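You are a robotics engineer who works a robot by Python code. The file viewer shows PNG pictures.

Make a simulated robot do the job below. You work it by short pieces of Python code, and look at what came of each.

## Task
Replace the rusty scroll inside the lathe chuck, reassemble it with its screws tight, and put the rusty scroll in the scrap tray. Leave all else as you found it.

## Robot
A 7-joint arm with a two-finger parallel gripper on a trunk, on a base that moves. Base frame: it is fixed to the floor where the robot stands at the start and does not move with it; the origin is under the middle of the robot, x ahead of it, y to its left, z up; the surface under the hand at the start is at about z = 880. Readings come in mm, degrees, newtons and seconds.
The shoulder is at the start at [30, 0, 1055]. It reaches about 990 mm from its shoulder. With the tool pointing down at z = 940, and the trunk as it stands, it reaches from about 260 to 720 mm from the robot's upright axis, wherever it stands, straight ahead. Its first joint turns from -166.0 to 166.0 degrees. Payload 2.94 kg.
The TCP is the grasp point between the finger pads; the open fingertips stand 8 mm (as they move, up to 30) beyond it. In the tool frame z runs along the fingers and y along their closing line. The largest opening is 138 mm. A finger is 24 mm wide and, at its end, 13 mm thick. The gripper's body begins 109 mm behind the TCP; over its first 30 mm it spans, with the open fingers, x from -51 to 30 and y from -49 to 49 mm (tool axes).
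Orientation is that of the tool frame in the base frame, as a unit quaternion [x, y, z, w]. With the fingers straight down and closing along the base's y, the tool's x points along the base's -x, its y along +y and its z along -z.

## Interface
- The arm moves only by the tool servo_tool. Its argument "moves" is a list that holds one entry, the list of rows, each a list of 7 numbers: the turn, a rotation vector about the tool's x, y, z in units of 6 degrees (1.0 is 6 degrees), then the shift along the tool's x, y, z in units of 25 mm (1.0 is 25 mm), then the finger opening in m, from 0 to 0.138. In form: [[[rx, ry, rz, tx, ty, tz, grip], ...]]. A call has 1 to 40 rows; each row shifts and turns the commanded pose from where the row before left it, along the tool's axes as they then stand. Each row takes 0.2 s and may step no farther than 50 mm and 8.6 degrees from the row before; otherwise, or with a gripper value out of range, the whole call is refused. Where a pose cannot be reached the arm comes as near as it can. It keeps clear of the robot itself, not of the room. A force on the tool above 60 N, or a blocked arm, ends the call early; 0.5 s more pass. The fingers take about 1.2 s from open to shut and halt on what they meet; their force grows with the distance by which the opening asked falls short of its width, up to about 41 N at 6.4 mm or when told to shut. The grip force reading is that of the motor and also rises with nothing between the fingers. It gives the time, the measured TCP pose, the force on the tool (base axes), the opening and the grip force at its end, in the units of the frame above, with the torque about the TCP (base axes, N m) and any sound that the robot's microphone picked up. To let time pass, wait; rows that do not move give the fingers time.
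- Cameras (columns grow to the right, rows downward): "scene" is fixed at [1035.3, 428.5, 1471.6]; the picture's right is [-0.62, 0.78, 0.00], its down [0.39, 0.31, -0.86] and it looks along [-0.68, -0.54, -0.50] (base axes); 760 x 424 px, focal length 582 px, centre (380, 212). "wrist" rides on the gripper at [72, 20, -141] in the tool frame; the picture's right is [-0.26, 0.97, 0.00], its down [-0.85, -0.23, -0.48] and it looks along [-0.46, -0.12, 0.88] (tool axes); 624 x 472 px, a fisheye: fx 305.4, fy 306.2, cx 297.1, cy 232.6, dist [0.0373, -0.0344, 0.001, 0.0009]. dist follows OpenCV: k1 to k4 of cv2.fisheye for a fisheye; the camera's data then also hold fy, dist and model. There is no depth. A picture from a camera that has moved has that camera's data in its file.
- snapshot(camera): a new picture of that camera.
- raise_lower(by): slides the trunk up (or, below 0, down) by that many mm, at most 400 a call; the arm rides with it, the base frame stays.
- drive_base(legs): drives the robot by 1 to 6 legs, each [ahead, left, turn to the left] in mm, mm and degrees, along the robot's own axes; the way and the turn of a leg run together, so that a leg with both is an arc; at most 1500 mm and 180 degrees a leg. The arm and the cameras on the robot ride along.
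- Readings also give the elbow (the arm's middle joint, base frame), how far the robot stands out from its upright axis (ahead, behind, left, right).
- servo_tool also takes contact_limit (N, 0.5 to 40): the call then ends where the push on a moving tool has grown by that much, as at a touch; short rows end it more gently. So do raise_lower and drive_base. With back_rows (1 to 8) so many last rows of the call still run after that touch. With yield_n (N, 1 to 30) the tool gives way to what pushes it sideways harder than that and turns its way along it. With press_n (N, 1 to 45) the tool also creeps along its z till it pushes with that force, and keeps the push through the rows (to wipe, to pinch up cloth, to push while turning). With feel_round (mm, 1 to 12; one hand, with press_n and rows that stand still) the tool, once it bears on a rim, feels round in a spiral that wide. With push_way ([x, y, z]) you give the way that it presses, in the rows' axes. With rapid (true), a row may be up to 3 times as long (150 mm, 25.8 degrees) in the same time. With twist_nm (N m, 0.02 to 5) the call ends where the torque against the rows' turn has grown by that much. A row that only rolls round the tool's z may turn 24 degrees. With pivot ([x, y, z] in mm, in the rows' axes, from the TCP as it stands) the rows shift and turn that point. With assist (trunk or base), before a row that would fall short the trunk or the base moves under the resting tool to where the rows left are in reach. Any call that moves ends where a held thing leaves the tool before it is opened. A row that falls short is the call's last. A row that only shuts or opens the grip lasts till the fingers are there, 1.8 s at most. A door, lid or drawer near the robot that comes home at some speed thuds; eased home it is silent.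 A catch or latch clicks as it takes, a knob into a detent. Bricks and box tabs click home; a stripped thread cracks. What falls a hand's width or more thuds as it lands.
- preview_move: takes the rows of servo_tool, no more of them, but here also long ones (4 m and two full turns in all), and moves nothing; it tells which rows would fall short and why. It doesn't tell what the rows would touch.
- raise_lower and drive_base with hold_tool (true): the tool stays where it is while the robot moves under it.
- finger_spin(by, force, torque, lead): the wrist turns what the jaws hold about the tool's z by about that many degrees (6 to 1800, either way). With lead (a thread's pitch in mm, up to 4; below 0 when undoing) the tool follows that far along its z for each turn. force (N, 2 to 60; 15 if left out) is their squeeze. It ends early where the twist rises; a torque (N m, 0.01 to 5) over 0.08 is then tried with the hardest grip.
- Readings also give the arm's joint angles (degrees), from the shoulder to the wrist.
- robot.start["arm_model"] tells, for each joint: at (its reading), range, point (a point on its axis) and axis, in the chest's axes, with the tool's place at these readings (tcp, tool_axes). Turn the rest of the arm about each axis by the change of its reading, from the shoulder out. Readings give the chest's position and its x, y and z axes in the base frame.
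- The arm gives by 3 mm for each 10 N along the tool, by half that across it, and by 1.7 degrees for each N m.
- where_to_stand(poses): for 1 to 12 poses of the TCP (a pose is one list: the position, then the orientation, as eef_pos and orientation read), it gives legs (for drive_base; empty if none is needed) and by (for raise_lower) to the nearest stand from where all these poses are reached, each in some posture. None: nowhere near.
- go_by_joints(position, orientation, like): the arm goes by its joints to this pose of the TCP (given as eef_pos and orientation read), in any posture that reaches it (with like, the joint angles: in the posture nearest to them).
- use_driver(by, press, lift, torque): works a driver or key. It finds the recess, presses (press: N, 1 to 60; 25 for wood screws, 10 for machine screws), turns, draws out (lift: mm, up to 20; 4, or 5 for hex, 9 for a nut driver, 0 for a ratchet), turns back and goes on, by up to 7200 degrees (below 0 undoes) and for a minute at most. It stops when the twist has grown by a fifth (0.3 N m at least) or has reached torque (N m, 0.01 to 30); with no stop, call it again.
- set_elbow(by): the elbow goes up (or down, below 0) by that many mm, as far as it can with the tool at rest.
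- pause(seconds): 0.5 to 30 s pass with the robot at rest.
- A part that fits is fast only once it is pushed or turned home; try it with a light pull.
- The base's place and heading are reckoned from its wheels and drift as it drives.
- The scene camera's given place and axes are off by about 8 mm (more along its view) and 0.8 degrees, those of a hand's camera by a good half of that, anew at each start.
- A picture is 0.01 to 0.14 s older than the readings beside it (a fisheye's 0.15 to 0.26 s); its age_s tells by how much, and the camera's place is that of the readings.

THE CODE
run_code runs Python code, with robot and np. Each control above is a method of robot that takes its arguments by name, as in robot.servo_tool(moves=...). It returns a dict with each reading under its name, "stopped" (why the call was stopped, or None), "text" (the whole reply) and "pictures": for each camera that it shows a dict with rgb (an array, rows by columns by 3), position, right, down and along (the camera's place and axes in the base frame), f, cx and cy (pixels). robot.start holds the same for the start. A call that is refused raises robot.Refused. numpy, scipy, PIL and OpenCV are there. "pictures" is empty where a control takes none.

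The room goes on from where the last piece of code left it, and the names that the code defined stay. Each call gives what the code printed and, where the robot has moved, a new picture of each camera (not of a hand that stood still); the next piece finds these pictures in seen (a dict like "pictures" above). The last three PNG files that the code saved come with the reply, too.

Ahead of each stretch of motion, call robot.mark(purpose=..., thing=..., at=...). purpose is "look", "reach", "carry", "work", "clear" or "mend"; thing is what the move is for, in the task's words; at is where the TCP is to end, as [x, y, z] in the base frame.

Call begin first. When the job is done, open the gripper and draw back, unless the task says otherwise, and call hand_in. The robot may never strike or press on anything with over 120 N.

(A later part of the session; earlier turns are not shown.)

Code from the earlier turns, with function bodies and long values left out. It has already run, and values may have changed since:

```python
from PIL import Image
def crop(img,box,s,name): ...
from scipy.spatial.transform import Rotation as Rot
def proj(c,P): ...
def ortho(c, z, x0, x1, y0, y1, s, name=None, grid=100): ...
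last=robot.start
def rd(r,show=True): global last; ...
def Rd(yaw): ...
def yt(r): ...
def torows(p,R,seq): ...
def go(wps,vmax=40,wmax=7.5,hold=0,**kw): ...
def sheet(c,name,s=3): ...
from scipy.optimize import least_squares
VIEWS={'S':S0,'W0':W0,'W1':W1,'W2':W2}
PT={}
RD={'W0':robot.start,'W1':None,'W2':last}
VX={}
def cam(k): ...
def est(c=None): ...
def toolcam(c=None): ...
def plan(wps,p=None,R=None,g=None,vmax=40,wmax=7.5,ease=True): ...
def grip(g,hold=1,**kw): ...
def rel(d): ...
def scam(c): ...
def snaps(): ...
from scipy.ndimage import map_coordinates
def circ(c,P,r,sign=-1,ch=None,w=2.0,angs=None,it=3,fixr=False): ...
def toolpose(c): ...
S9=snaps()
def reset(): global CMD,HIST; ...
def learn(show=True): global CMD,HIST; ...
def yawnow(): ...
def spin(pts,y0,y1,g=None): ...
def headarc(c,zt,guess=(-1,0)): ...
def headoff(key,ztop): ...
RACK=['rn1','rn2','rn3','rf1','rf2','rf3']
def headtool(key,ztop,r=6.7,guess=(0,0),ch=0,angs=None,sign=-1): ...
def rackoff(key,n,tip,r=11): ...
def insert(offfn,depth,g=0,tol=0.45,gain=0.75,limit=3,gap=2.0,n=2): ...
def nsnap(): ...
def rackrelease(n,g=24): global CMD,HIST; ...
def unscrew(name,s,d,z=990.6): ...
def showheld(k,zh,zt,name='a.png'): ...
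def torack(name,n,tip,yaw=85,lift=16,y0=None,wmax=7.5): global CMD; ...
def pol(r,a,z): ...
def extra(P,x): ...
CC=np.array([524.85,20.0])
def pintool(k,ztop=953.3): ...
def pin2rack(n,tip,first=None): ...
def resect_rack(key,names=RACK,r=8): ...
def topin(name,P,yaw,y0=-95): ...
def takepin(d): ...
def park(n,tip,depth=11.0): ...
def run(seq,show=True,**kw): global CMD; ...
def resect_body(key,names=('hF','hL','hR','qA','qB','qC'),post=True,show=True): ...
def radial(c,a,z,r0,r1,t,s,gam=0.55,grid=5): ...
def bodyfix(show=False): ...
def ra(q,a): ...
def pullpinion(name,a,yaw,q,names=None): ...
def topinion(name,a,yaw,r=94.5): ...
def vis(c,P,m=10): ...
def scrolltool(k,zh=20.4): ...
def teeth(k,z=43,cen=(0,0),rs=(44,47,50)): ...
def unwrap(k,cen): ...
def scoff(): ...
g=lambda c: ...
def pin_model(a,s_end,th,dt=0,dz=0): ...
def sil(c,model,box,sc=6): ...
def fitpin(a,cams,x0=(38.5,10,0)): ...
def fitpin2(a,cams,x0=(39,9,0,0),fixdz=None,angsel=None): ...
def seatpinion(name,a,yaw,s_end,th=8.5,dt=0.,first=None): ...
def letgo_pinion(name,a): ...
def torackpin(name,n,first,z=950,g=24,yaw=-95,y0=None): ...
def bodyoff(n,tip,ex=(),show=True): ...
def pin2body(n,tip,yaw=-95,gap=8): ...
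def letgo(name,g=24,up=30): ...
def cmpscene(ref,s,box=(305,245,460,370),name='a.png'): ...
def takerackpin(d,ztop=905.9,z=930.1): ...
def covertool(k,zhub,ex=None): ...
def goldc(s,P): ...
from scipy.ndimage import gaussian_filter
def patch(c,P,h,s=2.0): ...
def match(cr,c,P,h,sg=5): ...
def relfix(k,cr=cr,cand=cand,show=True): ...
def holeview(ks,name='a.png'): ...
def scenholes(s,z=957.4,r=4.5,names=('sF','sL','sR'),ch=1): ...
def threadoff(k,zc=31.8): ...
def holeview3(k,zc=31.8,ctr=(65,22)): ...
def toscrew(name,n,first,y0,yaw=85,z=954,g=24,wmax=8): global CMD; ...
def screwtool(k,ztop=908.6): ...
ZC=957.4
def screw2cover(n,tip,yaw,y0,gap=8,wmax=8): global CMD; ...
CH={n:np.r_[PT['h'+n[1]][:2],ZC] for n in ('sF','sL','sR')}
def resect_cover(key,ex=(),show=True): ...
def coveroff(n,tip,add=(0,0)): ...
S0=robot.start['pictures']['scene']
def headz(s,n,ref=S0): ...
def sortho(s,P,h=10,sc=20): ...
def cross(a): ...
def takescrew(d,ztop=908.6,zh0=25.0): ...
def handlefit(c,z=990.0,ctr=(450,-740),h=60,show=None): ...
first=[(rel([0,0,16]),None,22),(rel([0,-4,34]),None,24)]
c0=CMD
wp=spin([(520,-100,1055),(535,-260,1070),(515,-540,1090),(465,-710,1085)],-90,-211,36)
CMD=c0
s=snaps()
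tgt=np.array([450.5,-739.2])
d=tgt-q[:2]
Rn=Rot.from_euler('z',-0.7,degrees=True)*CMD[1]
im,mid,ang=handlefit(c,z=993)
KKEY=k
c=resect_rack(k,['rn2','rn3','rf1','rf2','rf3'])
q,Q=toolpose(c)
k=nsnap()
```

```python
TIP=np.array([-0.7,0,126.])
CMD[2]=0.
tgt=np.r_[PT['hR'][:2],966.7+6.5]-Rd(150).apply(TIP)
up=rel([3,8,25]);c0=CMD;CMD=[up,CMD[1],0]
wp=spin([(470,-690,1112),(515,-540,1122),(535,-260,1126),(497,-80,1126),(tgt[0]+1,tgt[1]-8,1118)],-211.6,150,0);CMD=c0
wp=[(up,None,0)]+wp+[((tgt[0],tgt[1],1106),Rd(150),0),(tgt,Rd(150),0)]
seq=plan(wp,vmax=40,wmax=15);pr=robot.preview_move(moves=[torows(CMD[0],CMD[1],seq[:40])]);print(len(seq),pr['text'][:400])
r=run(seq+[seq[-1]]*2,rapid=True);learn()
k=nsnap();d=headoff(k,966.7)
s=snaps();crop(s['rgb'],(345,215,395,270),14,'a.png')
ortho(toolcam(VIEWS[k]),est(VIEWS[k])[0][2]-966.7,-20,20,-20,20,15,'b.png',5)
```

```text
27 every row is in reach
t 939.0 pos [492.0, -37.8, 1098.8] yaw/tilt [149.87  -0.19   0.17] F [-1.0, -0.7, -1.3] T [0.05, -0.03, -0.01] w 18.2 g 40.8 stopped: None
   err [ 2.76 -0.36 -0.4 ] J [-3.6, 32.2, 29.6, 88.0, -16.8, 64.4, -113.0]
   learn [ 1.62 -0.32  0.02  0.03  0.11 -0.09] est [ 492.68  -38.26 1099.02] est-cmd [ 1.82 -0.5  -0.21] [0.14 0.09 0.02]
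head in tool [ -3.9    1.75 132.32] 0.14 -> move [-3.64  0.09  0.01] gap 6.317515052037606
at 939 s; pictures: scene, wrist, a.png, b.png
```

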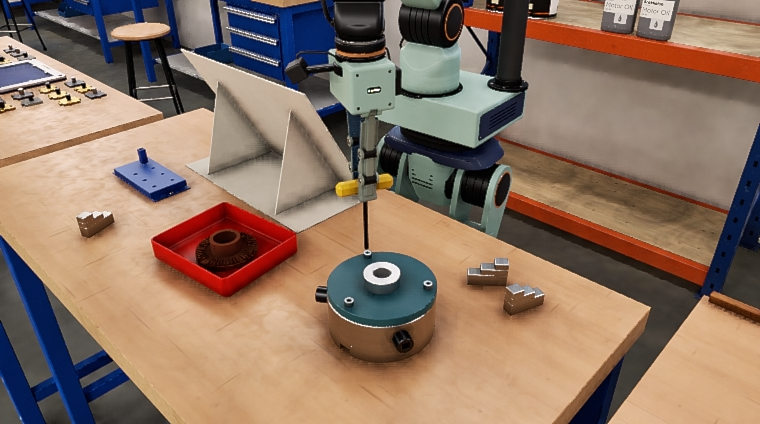

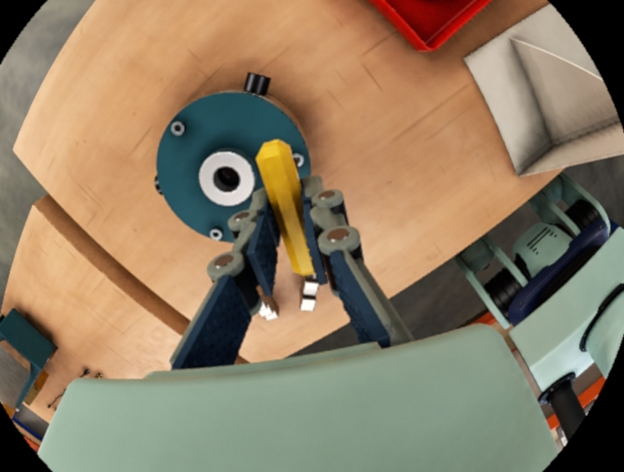

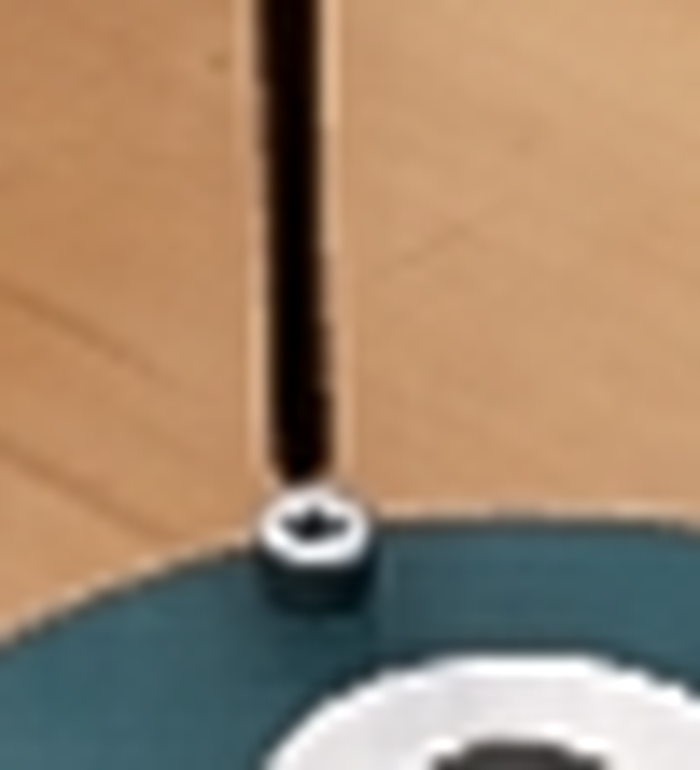

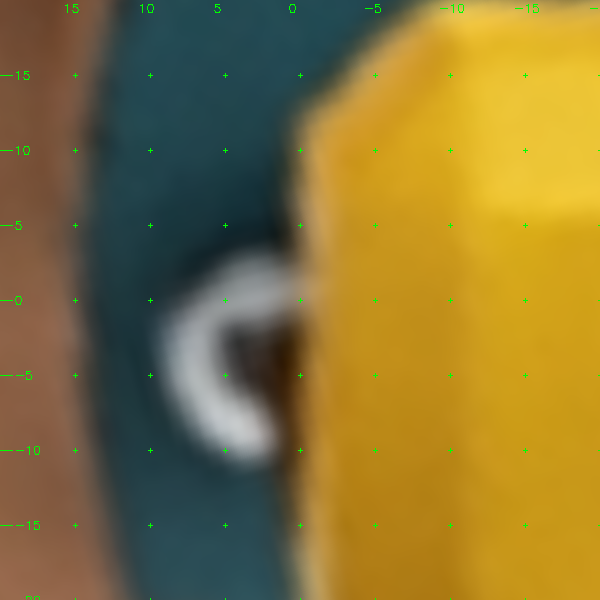

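```python
def sceneoff(s,n,ztop,gap=6.3):
    "how far the head lies to the scene camera's right of the key's tip, mm; and that direction"
    c=scam(s);P=np.r_[PT['h'+n[1]][:2],ztop];u,v=proj(c,P)[0];im=s['rgb'].astype(float)
    vt=proj(c,P+[0,0,gap+4])[0,1];rows=np.arange(int(vt)-22,int(vt)+1);us=[]
    for y in rows:
        u0=int(round(proj(c,P+[0,0,(v-y)/0.55])[0,0]));w=im[y,u0-6:u0+7].mean(1);bg=np.interp(np.arange(13),[0.5,11.5],[w[:2].mean(),w[-2:].mean()]);a=np.clip(1-w/bg-0.1,0,None);us.append((a*np.arange(u0-6,u0+7)).sum()/a.sum())
    pf=np.polyfit(rows,us,1);vtip=proj(c,P+[0,0,gap])[0];ut=np.polyval(pf,vtip[1])
    u0,v0=int(round(u)),int(round(v));w=im[v0-2:v0+3,u0-7:u0+8,2];bg=np.maximum(w[:,:2].mean(1),w[:,-2:].mean(1))[:,None];a=np.clip((w-bg-15)/40,0,1)
    us_=[];
    for row in a:
        i=np.nonzero(row>0)[0]
        if len(i)>=5:
            l,r_=i[0],i[-1];us_.append(u0-7+((l+0.5-row[l])+(r_-0.5+row[r_]))/2)
    uh=np.mean(us_)+(vtip[0]-u)
    dirv=P-c['position'];dirv=np.array([dirv[1],-dirv[0],0]);dirv/=np.linalg.norm(dirv);sc=(proj(c,P+dirv)-proj(c,P))[0,0]
    print('tip u',round(ut,2),'head u',round(uh,2),'model u',round(vtip[0],2),'-> head is',round((uh-ut)/sc,2),'along',dirv.round(2));return (uh-ut)/sc,dirv
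o,dv=sceneoff(s,'sR',966.7);print('wrist says',d@dv, 'tool dir',CMD[1].inv().apply(dv))
o9,dv9=sceneoff(S9,'sR',965.5);T_=TIP.copy();TIP=np.array([-1.6,0,126.]);print(CMD[1].inv().apply(dv))
p,R=est(VIEWS['W9']) if False else toolpose(cam('W9'));P,e=headarc(VIEWS['W9'],p[2]-965.5);print('old: wrist says',R.apply(P-[-1.6,0,P[2]])@dv9);TIP=T_
```

```text
tip u 366.07 head u 366.92 model u 366.62 -> head is 1.31 along [-0.65  0.76  0.  ]
wrist says 2.4445922343848823 tool dir [-0.94 -0.33  0.  ]
tip u 366.0 head u 366.64 model u 366.64 -> head is 0.98 along [-0.65  0.76  0.  ]
[-0.94 -0.33  0.  ]
old: wrist says 2.365796421584361
at 939 s; pictures: none, as the robot has not moved
```

```python
TIP=np.array([-1.7,0.2,126.])
d=headoff(k,966.7)
r=go([(rel([0.75*d[0],0.75*d[1],-0.5]),None,0)],hold=2)
k=nsnap();d=headoff(k,966.7);s=snaps();o,dv=sceneoff(s,'sR',966.7,gap=5.8);print('wrist says',d@dv)
ortho(toolcam(VIEWS[k]),est(VIEWS[k])[0][2]-966.7,-20,20,-20,20,15,'b.png',5)
```

```text
head in tool [ -3.9    1.75 132.32] 0.14 -> move [-2.68 -0.23  0.01] gap 6.317515052037606
t 939.6 pos [488.9, -39.8, 1099.6] yaw/tilt [149.73  -0.22   0.06] F [-0.5, -1.0, -0.8] T [0.04, 0.01, -0.03] w 18.2 g 40.9 stopped: None
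   err [ 0.05 -1.86  0.88] J [-3.5, 31.9, 29.6, 88.5, -16.7, 64.2, -112.9]
head in tool [ -2.6    0.21 132.79] 0.07 -> move [-0.78  0.44  0.  ] gap 6.790545861934106
tip u 366.63 head u 366.93 model u 366.63 -> head is 0.46 along [-0.65  0.76  0.  ]
wrist says 0.8464258312885786
at 940 s; pictures: scene, wrist, b.png
```

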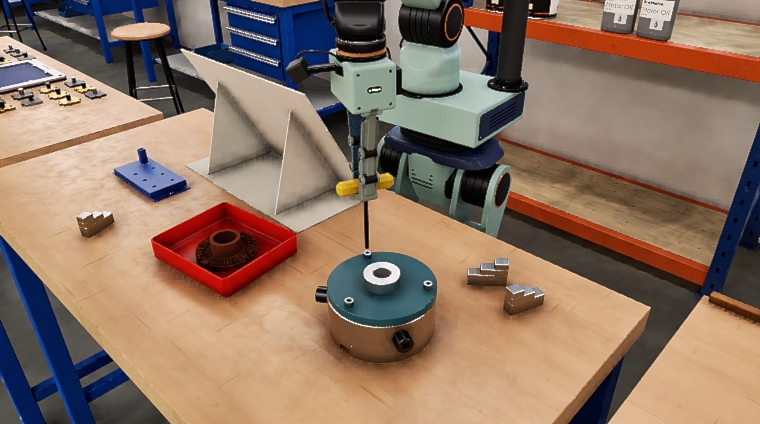

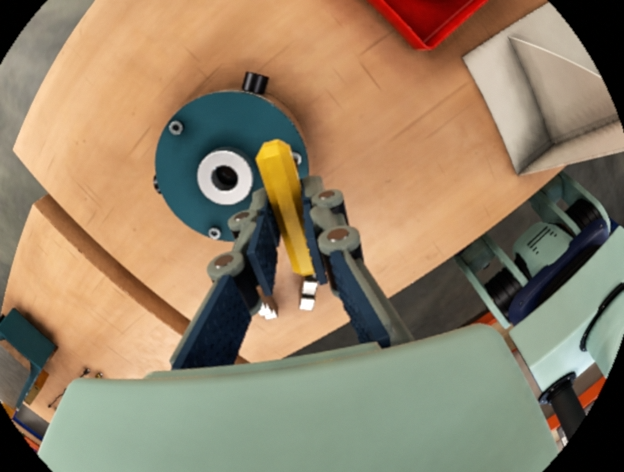

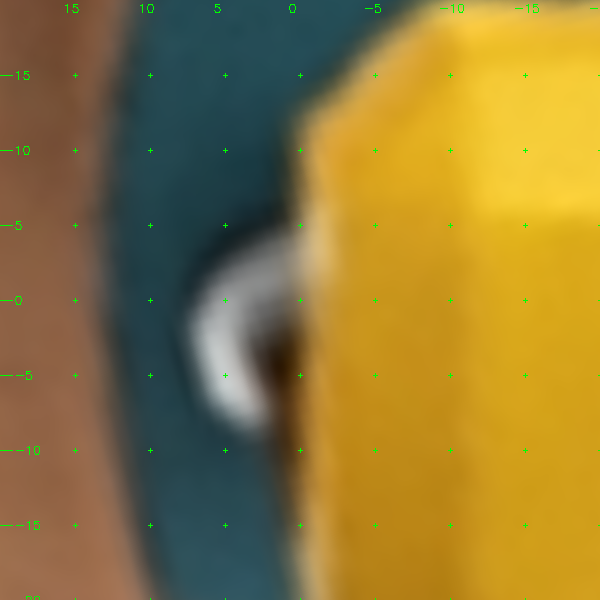

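```python
for i,kk in enumerate(('W1','W2')):
    print(kk,RD.get(kk,{}).get('eef_pos'));sheet(cam(kk),'sh%d.png'%i,s=2.4)
```

```text
Traceback (most recent call last):
  File "code134", line 2, in <module>
    print(kk,RD.get(kk,{}).get('eef_pos'));sheet(cam(kk),'sh%d.png'%i,s=2.4)
             ^^^^^^^^^^^^^^^^^
AttributeError: 'NoneType' object has no attribute 'get'
at 940 s; pictures: none, as the robot has not moved
```

```python
for i,kk in enumerate(('W1','W2')):
    print(kk,VIEWS[kk]['position']);sheet(cam(kk),'sh%d.png'%i,s=2.4)
```

```text
W1 [ 267.6   -4.3 1405. ]
W2 [ 276.1 -463.7 1346.5]
at 940 s; pictures: sh0.png, sh1.png
```

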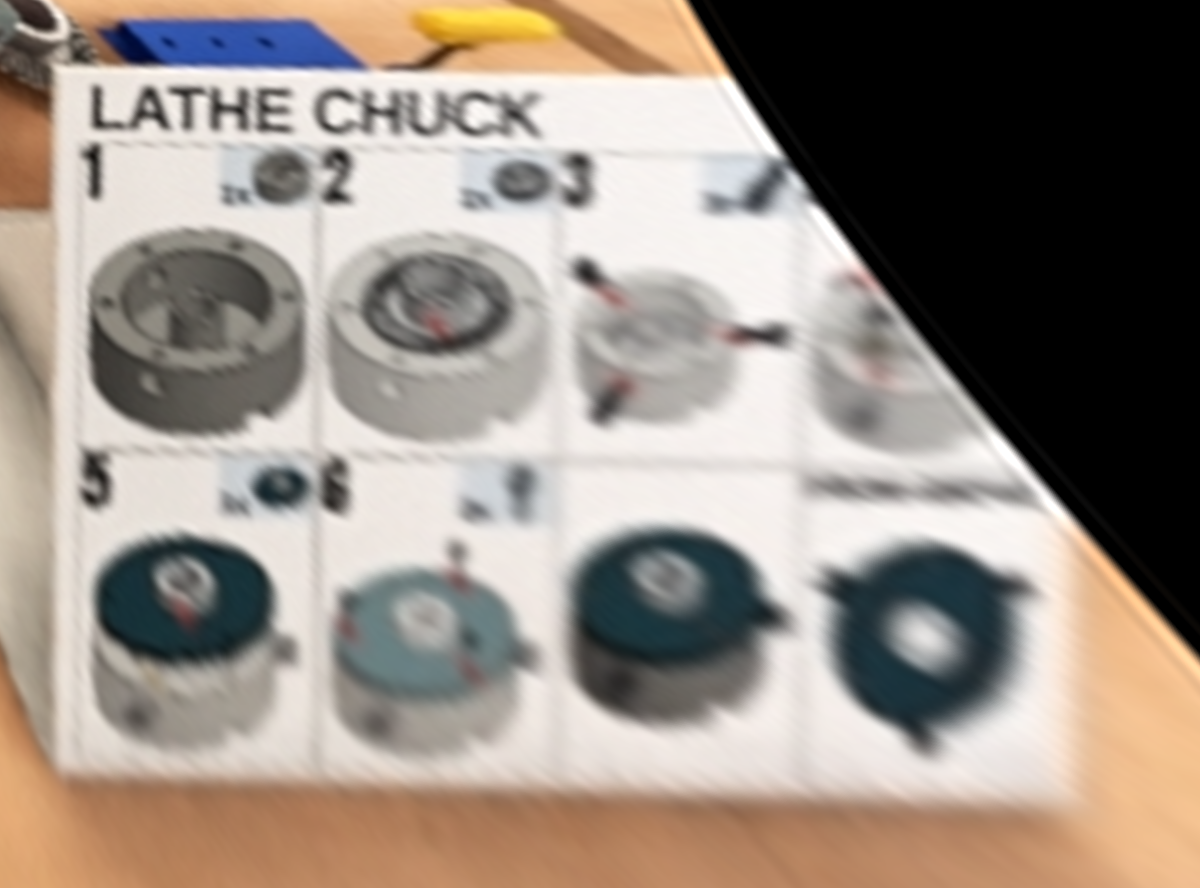

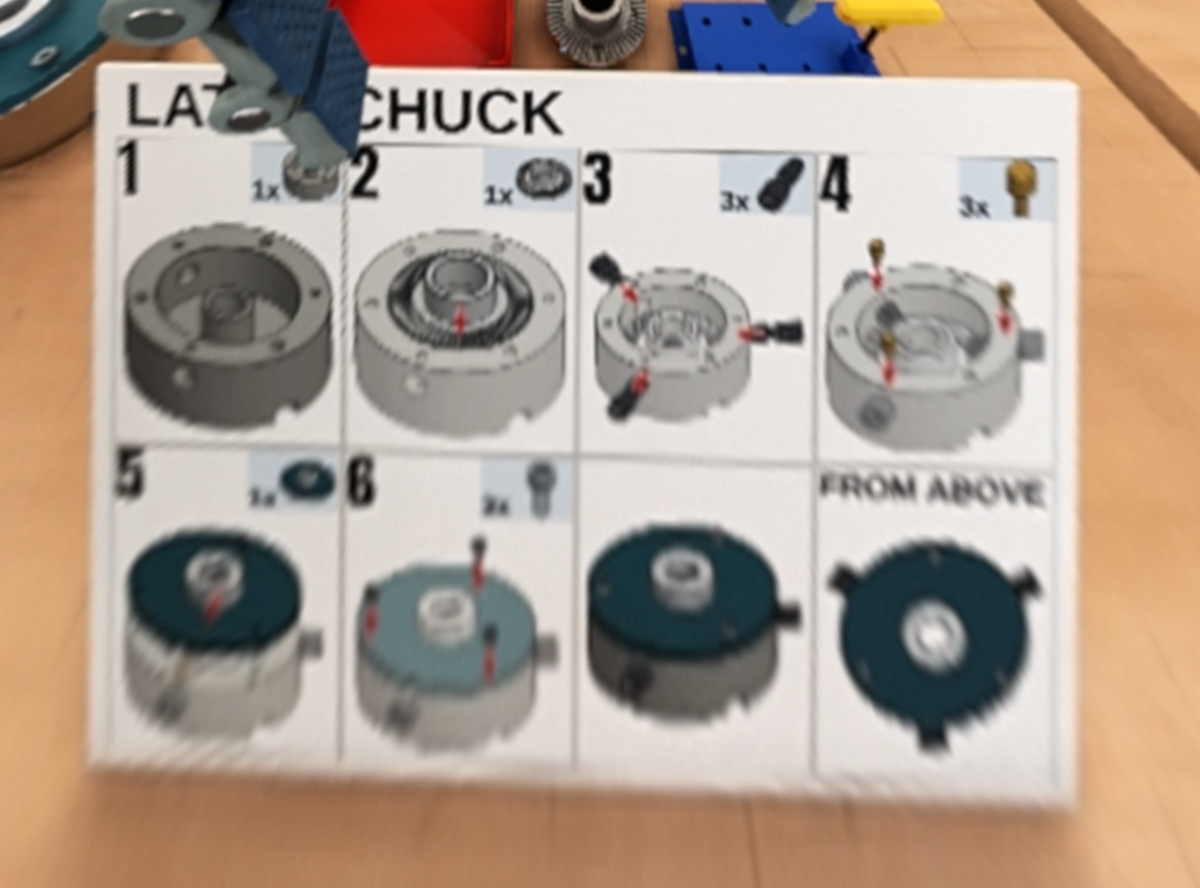

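```python
def short(r): print([l for l in r['text'].split('\n') if not l.startswith(('eef','orient','elbow','trunk','robot x','stands','chest'))])
robot.mark(purpose='work',thing='screw 3, tighten it',at=[489,-37.5,1087])
r=rd(robot.use_driver(by=900,press=10,lift=5,torque=1.2));short(r)
CMD[2]=0.;reset();k=nsnap();print(CMD[0],yawnow())
s=snaps();crop(s['rgb'],(345,215,395,270),14,'a.png');cmpscene(S0,s,name='b.png')
```

```text
t 982.4 pos [487.0, -35.8, 1085.6] yaw/tilt [ 4.93 -0.67 -0.49] F [-0.8, -0.6, -0.2] T [-0.06, 0.04, -0.12] w 18.2 g 40.8 stopped: the grip bears no more twist
['time: 982.4', 'contact_force: [-0.8, -0.6, -0.2]', 'ft_torque: [-0.06, 0.04, -0.12]', 'width: 18.2', 'grip_force: 40.8', 'joint angles: [-24.7, 30.3, 0.3, 89.0, -0.3, 61.6, 20.4]', 'turned: 222.0', 'stopped: the grip bears no more twist']
[ 487.37  -36.51 1085.51] 4.8913832295016615
at 982 s; pictures: scene, wrist, a.png, b.png
```

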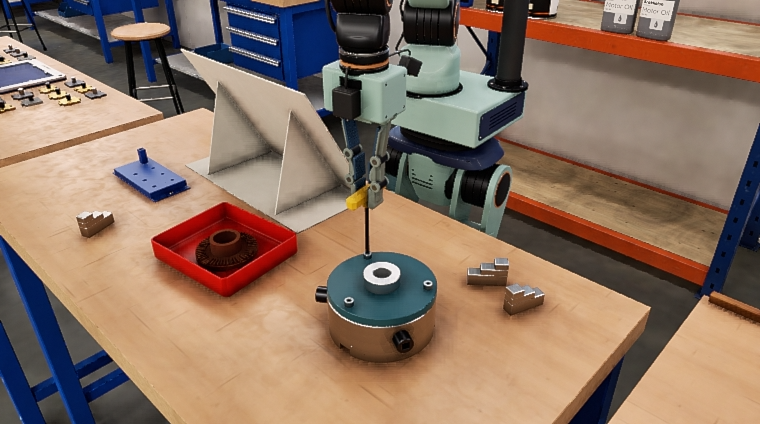

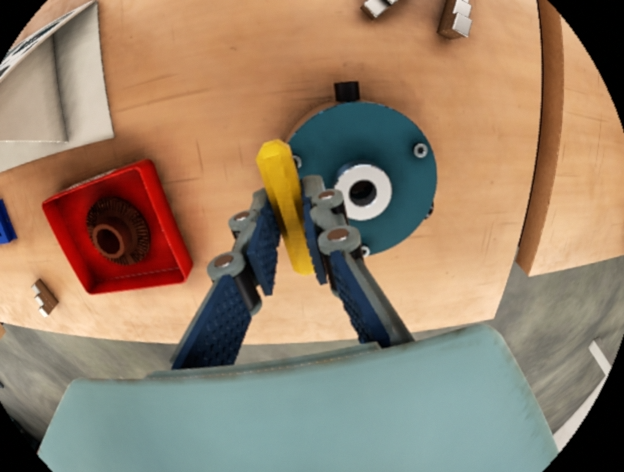

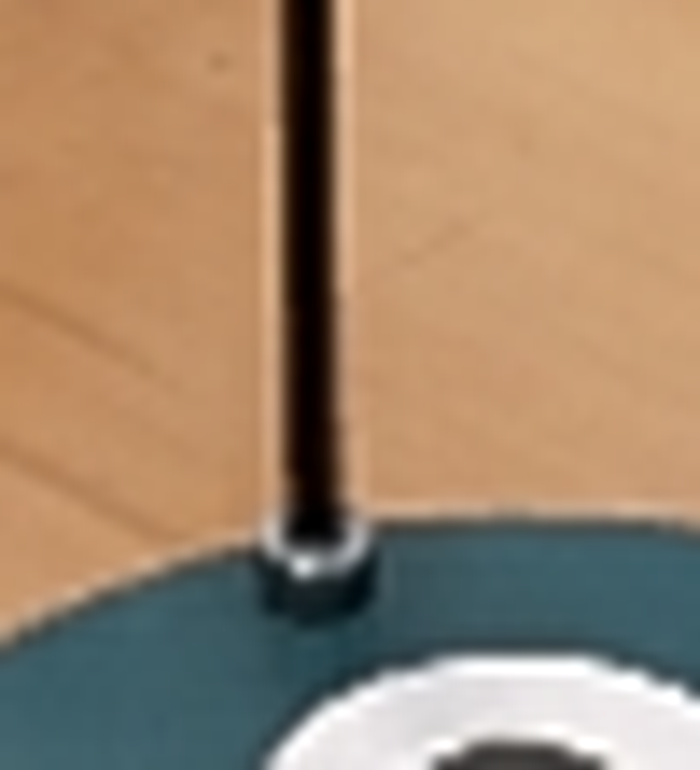

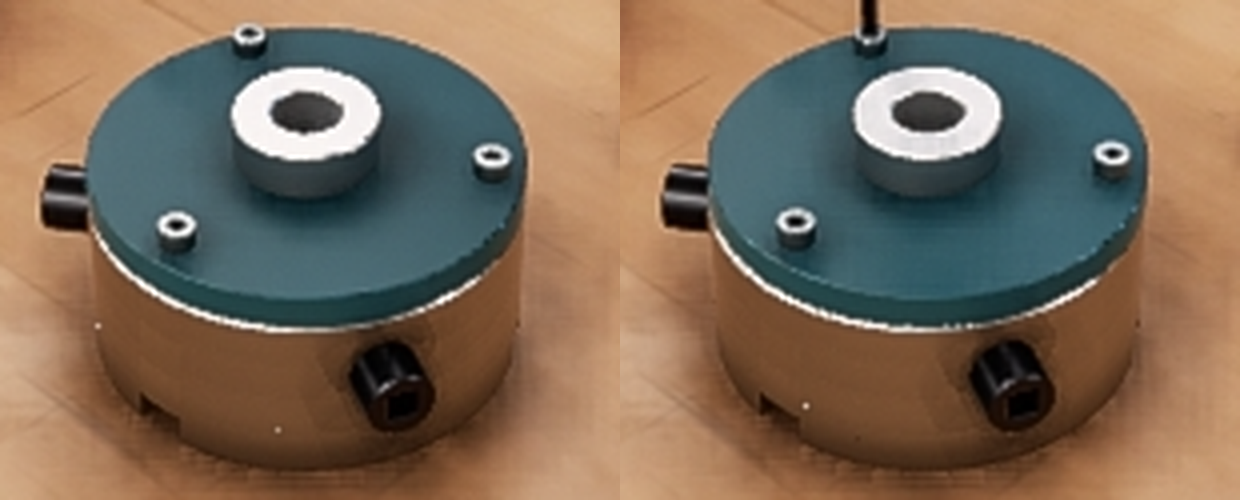

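```python
def tonext(n,y0,yaw,ztop=966.6,via=None,name=''):
    global CMD
    tgt=np.r_[PT['h'+n[1]][:2],ztop+6.5]-Rd(yaw).apply(TIP)
    robot.mark(purpose='carry',thing='hex key to '+name,at=tgt.round(1).tolist())
    up=CMD[0]+CMD[1].apply([0,0,-12]);seq=plan([(up,None,0)],vmax=6,ease=False)
    c0=CMD;CMD=[up,CMD[1],0];mid=(up+tgt)/2 if via is None else np.r_[via,0]
    wp=spin([np.r_[up[:2]*0.9+mid[:2]*0.1,1112],np.r_[mid[:2],1118],np.r_[tgt[:2]*0.92+mid[:2]*0.08,1112]],y0,yaw,0)+[(np.r_[tgt[:2],1105],Rd(yaw),0),(tgt,Rd(yaw),0)];CMD=c0
    seq+=plan(wp,p=up,R=CMD[1],vmax=25,wmax=13);seq+=[seq[-1]]*2
    r=run(seq,rapid=True)
    if not r['stopped']: learn()
    k=nsnap();d=headoff(k,ztop);return k,d
k,d=tonext('sF',yawnow(),135,name='screw 1')
s=snaps();cmpscene(S0,s,name='a.png')
ortho(toolcam(VIEWS[k]),est(VIEWS[k])[0][2]-966.6,-20,20,-20,20,15,'b.png',5)
```

```text
t 985.7 pos [594.8, 17.5, 1097.9] yaw/tilt [135.23   0.02   0.36] F [-0.2, -0.3, -0.2] T [-0.01, -0.01, -0.03] w 18.2 g 40.3 stopped: None
   err [ 1.07  1.35 -1.2 ] J [-14.0, 52.1, 25.2, 51.8, -19.8, 79.3, -101.1]
   learn [ 0.95  0.45 -0.48  0.16 -0.01  0.11] est [ 595.74   16.89 1097.97] est-cmd [ 1.06  0.29 -0.65] [ 0.19 -0.07  0.13]
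head in tool [  1.2   -6.2  131.37] 0.53 -> move [6.57 2.51 0.02] gap 5.373643177303052
at 986 s; pictures: scene, wrist, a.png, b.png
```

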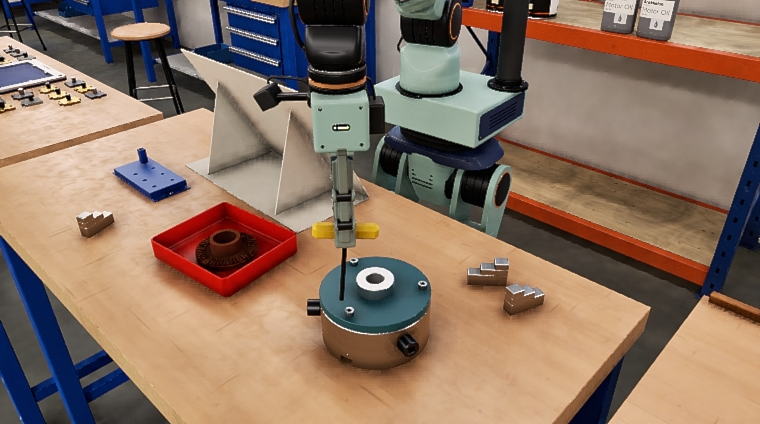

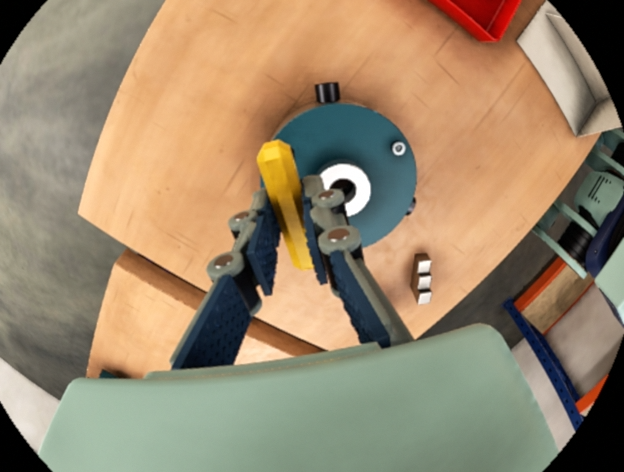

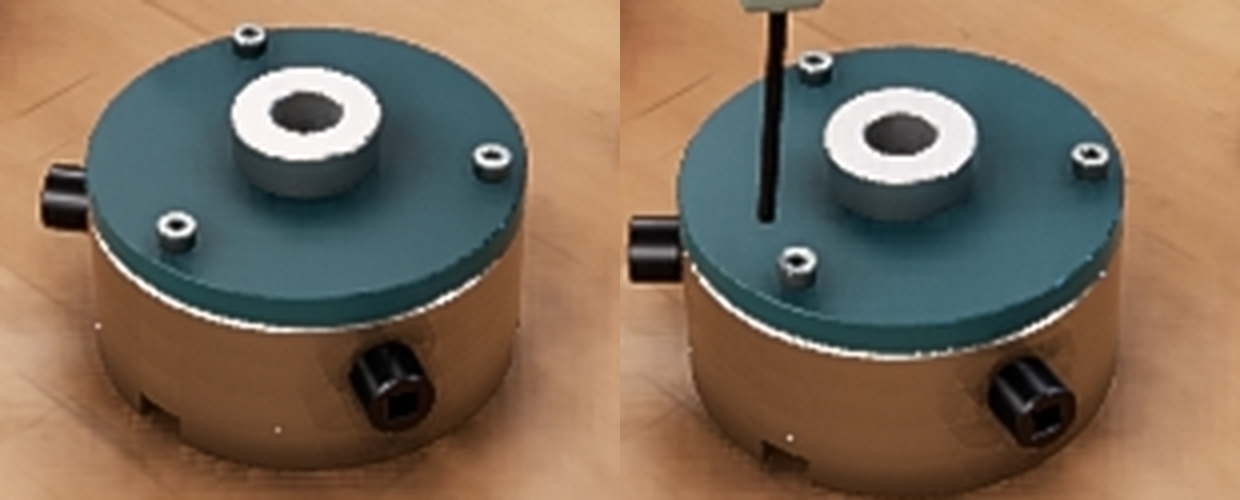

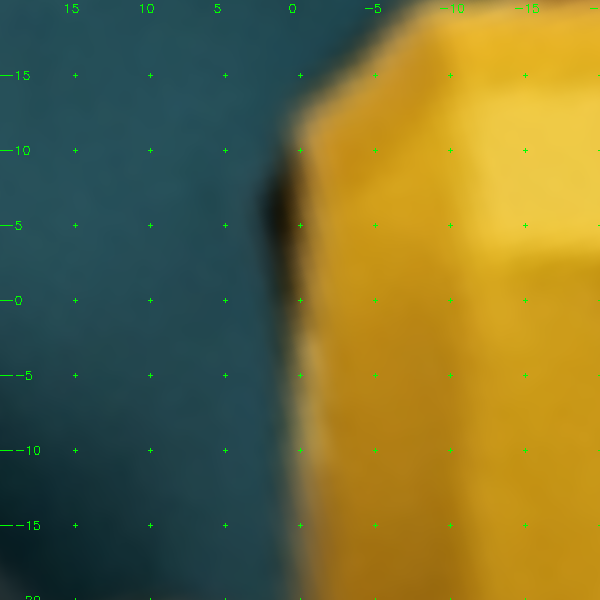

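```python
short(last)
SM=snaps();KM=k;c=scam(SM)
# chuck from the scene camera: hub and heads, relative to the start picture
def scenehead(s,P,r=6.5):
    c=scam(s);Q=np.array(P,float)
    for w in (4,2.5,2): Q,rr,e=circ(c,Q,r,sign=-1,ch=0,w=w,fixr=True,angs=np.r_[90:175:6,270:355:6,180:270:12])
    return Q
h0=circ(scam(S0),np.r_[CC,974.6],26.9,ch=2,w=3);h1=circ(c,[541,21,974.6],26.9,ch=2,w=5);h1=circ(c,h1[0],26.9,ch=2,w=3);print(h0,h1)
ortho(c,965.5,440,640,-80,120,4.5,'a.png',20)
VX[k]=np.zeros(6);ortho(cam(k),965.5,440,640,-80,120,4.5,'b.png',20)
Image.fromarray(np.hstack([np.array(Image.fromarray(VIEWS['V157']['rgb']).crop((230,120,360,300)).resize((520,720),Image.LANCZOS)),np.array(Image.fromarray(VIEWS[k]['rgb']).crop((230,120,360,300)).resize((520,720),Image.LANCZOS))])).save('c.png');print(k)
```

```text
['time: 985.7', 'contact_force: [-0.2, -0.3, -0.2]', 'mean force: [0.75, -0.08, -0.52]', 'ft_torque: [-0.01, -0.01, -0.03]', 'width: 18.2', 'grip_force: 40.3', 'joint angles: [-14.0, 52.1, 25.2, 51.8, -19.8, 79.3, -101.1]', "joints allow a turn about the tool's z of: [290.0, -80.0]"]
(array([524.73,  19.88, 974.6 ]), np.float64(27.282946825101117), 0.5356685589257137) (array([540.41,  21.1 , 974.6 ]), np.float64(27.37472457992794), 0.42992588988568764)
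V159
at 986 s; pictures: a.png, b.png, c.png
```

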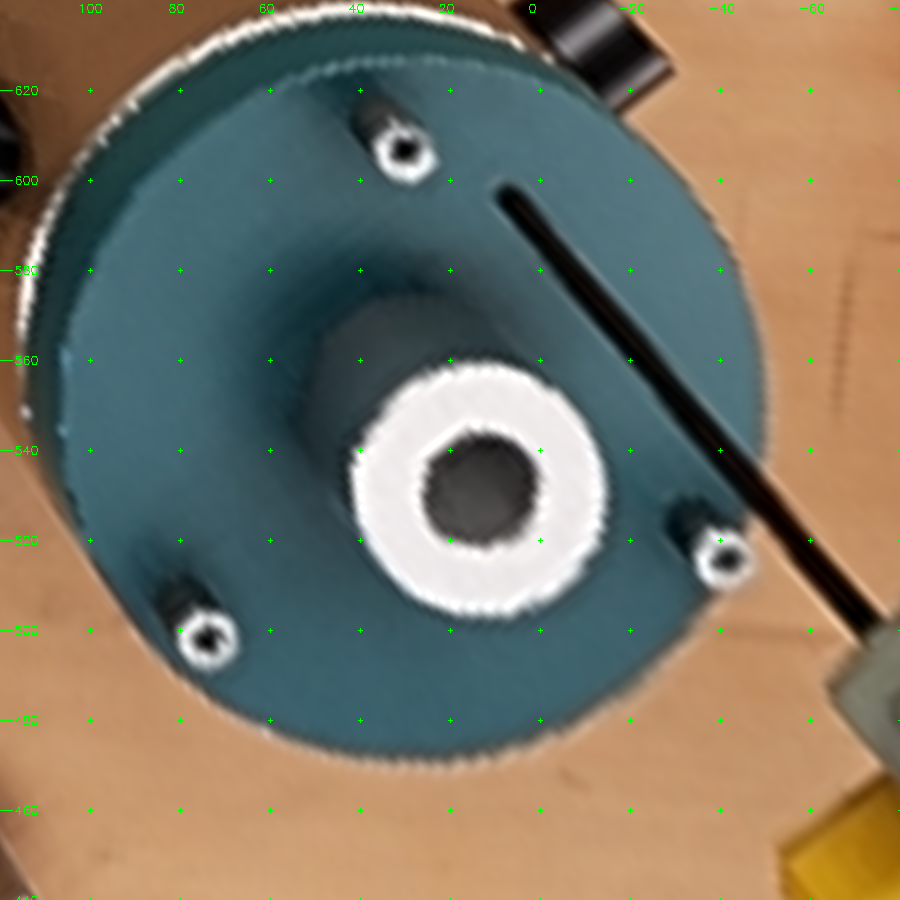

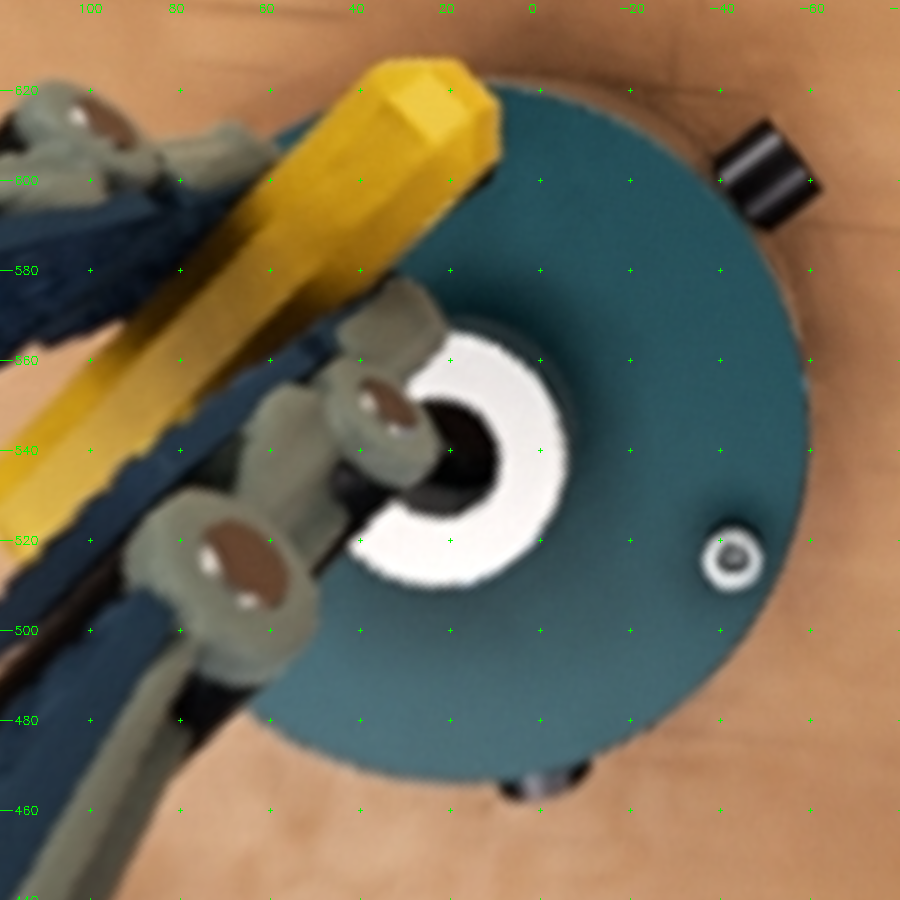

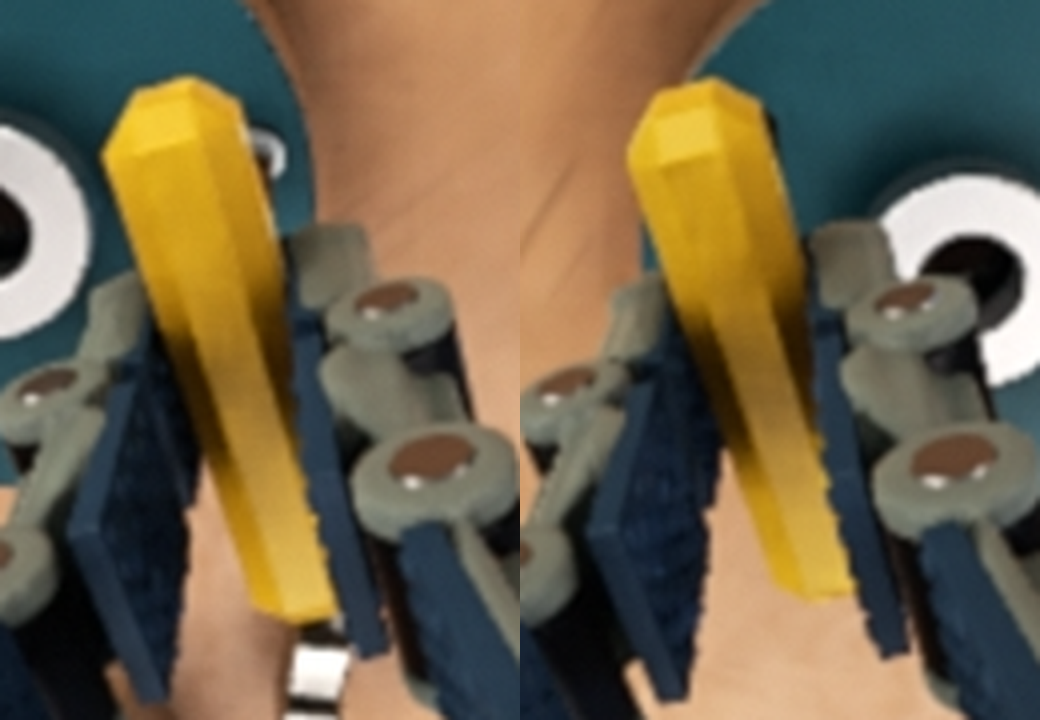

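```python
CC0=CC.copy();CC=np.array([540.5,21.2]);ANG1=8.4
HP={n:pol(67.55,ANG1+a,0)[:2] for n,a in (('sF',0),('sL',120),('sR',240))};print(HP)
for n in HP: PT['h'+n[1]]=np.r_[HP[n],943.57];PT[n]=np.r_[HP[n],965.47];CH[n]=np.r_[HP[n],ZC]
ux=CMD[1].apply([1,0,0]);ux[2]=0;ux/=np.linalg.norm(ux);print(ux)
P0=np.r_[CC,1091]-ux*(27+3.3+6.5+4)
robot.mark(purpose='mend',thing='straighten the hex key in the fingers',at=(P0+13*ux).round(1).tolist())
r=go([(rel([-6,2,14]),None,0),(np.r_[P0[:2]+[8,-3],1114],None,0),(np.r_[P0[:2],1108],None,0),(P0+[0,0,3],None,0)],vmax=18,hold=1);learn()
def shaftlean(s,q,Q):
    "tool-x of the shaft at two depths, from the scene camera"
    c=scam(s);im=s['rgb'].astype(float).mean(2);out=[]
    for z in np.arange(42,116,4.):
        xs=np.linspace(-14,16,121);uv=proj(c,q+Q.apply(np.c_[xs,0*xs,z+0*xs]));v=map_coordinates(im,[uv[:,1],uv[:,0]],order=1)
        i=np.argmin(gaussian_filter(v,6));a=max(i-24,0);b=min(i+24,120);bg=np.interp(np.arange(121),[a,b],[v[a],v[b]]);w=np.clip(1-v/bg-0.15,0,None)*(np.abs(np.arange(121)-i)<20);out.append((z,(w*xs).sum()/w.sum()))
    out=np.array(out);f=least_squares(lambda p:p[0]+p[1]*(out[:,0]-126)-out[:,1],[0,0],loss='soft_l1',f_scale=0.2).x
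    print('tip x',f[0].round(2),'handle x',(f[0]-113*f[1]).round(2),'lean',np.degrees(f[1]).round(2),'rms',np.std(f[0]+f[1]*(out[:,0]-126)-out[:,1]).round(2));return f
k=nsnap();s=snaps();shaftlean(s,*toolpose(cam(k)));shaftlean(SM,*toolpose(cam(KM)))
crop(s['rgb'],(350,200,440,310),8,'a.png')
```

```text
{'sF': array([607.33,  31.07]), 'sL': array([498.54,  74.14]), 'sR': array([515.63, -41.61])}
[ 0.71 -0.71  0.  ]
t 987.7 pos [509.0, 50.9, 1094.2] yaw/tilt [135.18  -0.15  -0.06] F [0.4, 0.2, -0.7] T [0.02, 0.01, 0.0] w 18.2 g 40.8 stopped: None
   err [-2.6   0.91  0.2 ] J [-15.8, 41.4, 26.6, 72.8, -18.3, 70.1, -92.1]
   learn [-0.53  0.37 -0.05 -0.05  0.02  0.01] est [ 510.02   51.12 1093.93] est-cmd [-1.04  0.75 -0.02] [-0.09  0.05  0.  ]
tip x 7.16 handle x -2.58 lean 4.94 rms 0.13
tip x 6.33 handle x -3.48 lean 4.97 rms 0.2
at 988 s; pictures: scene, wrist, a.png
```

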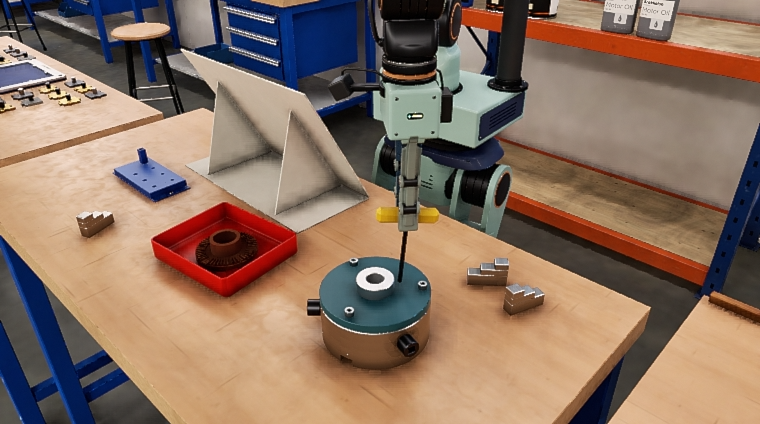

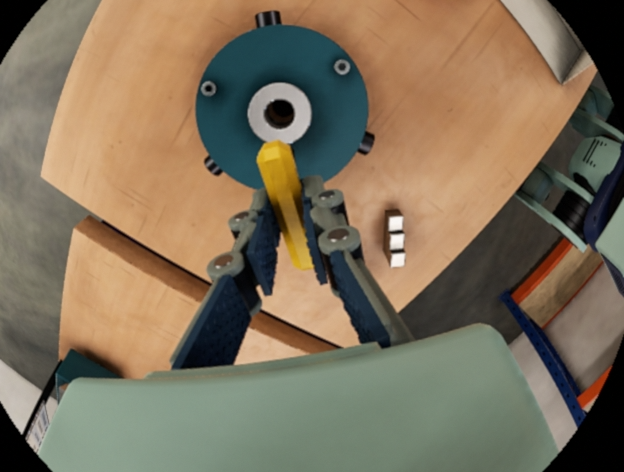

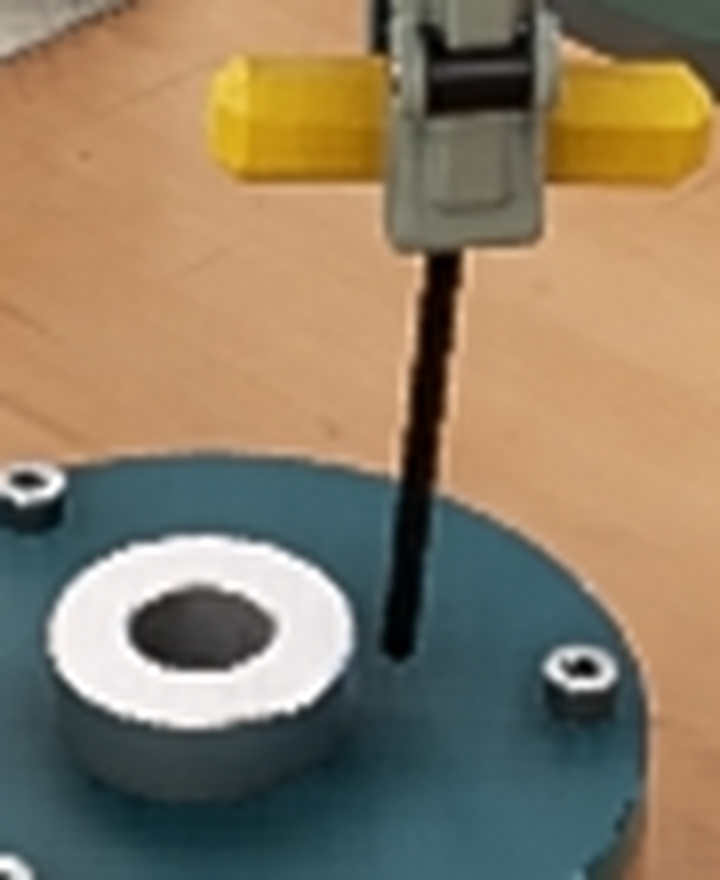

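```python
r=run(plan([(rel(4*ux+[0,0,-2.5]),None,0),(rel(14.5*ux+[0,0,-2.5]),None,0)],vmax=2.5,ease=False)+[],contact_limit=12)
k=nsnap();s=snaps();q,Q=toolpose(cam(k));f=shaftlean(s,q,Q);print(q,circ(scam(s),[540.4,21.1,974.6],26.9,ch=2,w=3))
crop(s['rgb'],(350,200,440,310),8,'a.png')
```

```text
t 989.5 pos [517.7, 43.3, 1092.4] yaw/tilt [135.23  -1.37   1.18] F [-4.1, 3.8, 0.4] T [0.54, 0.59, -0.02] w 18.2 g 40.6 stopped: None
   err [-3.63  3.17  0.95] J [-13.9, 42.6, 27.1, 71.2, -17.2, 70.8, -94.6]
tip x 4.75 handle x -3.46 lean 4.16 rms 0.13
[ 519.82   42.38 1089.69] (array([541.04,  20.59, 974.6 ]), np.float64(27.389493009038386), 0.4883868406178446)
at 990 s; pictures: scene, wrist, a.png
```

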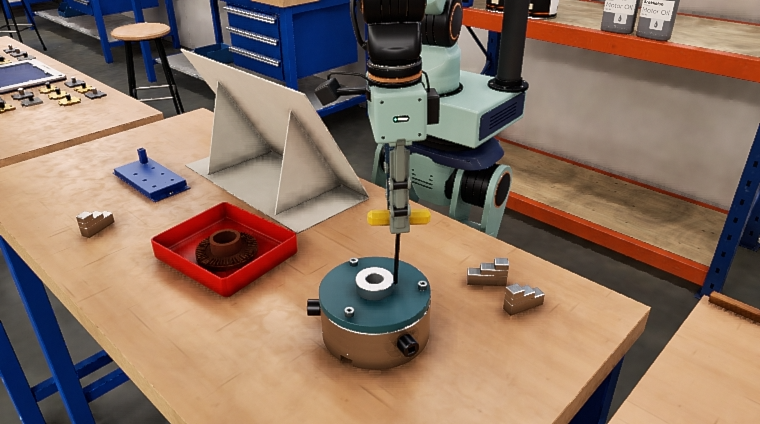

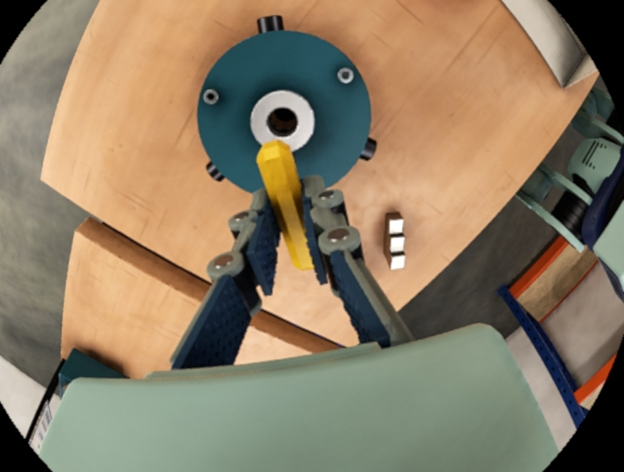

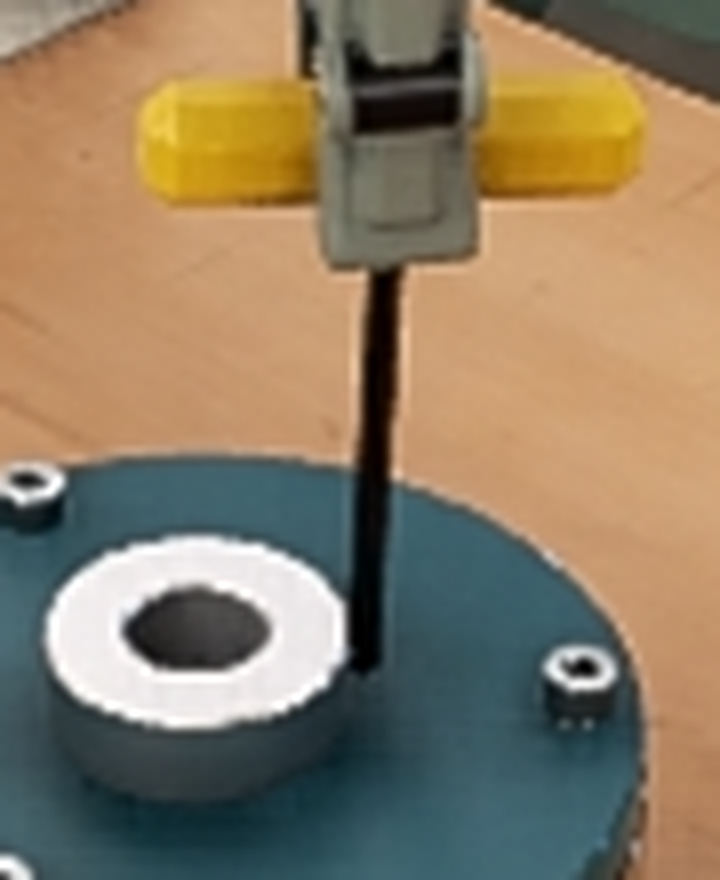

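```python
r=run(plan([(rel(6.0*ux),None,0)],vmax=2.0,ease=False),contact_limit=7)
k=nsnap();s=snaps();q,Q=toolpose(cam(k));f=shaftlean(s,q,Q);print(q,circ(scam(s),[540.4,21.1,974.6],26.9,ch=2,w=3))
crop(s['rgb'],(350,200,440,310),8,'a.png')
```

```text
t 990.4 pos [520.7, 40.1, 1092.5] yaw/tilt [135.08  -1.18   1.35] F [-4.3, 5.5, 1.1] T [0.64, 0.53, 0.0] w 18.2 g 40.5 stopped: None
   err [-4.88  4.2   1.05] J [-13.4, 42.7, 27.2, 71.1, -17.0, 70.7, -95.2]
tip x 1.42 handle x -2.09 lean 1.78 rms 0.53
[ 521.64   38.72 1091.41] (array([541.25,  20.44, 974.6 ]), np.float64(27.38564969824392), 0.4703919984206211)
at 990 s; pictures: scene, wrist, a.png
```

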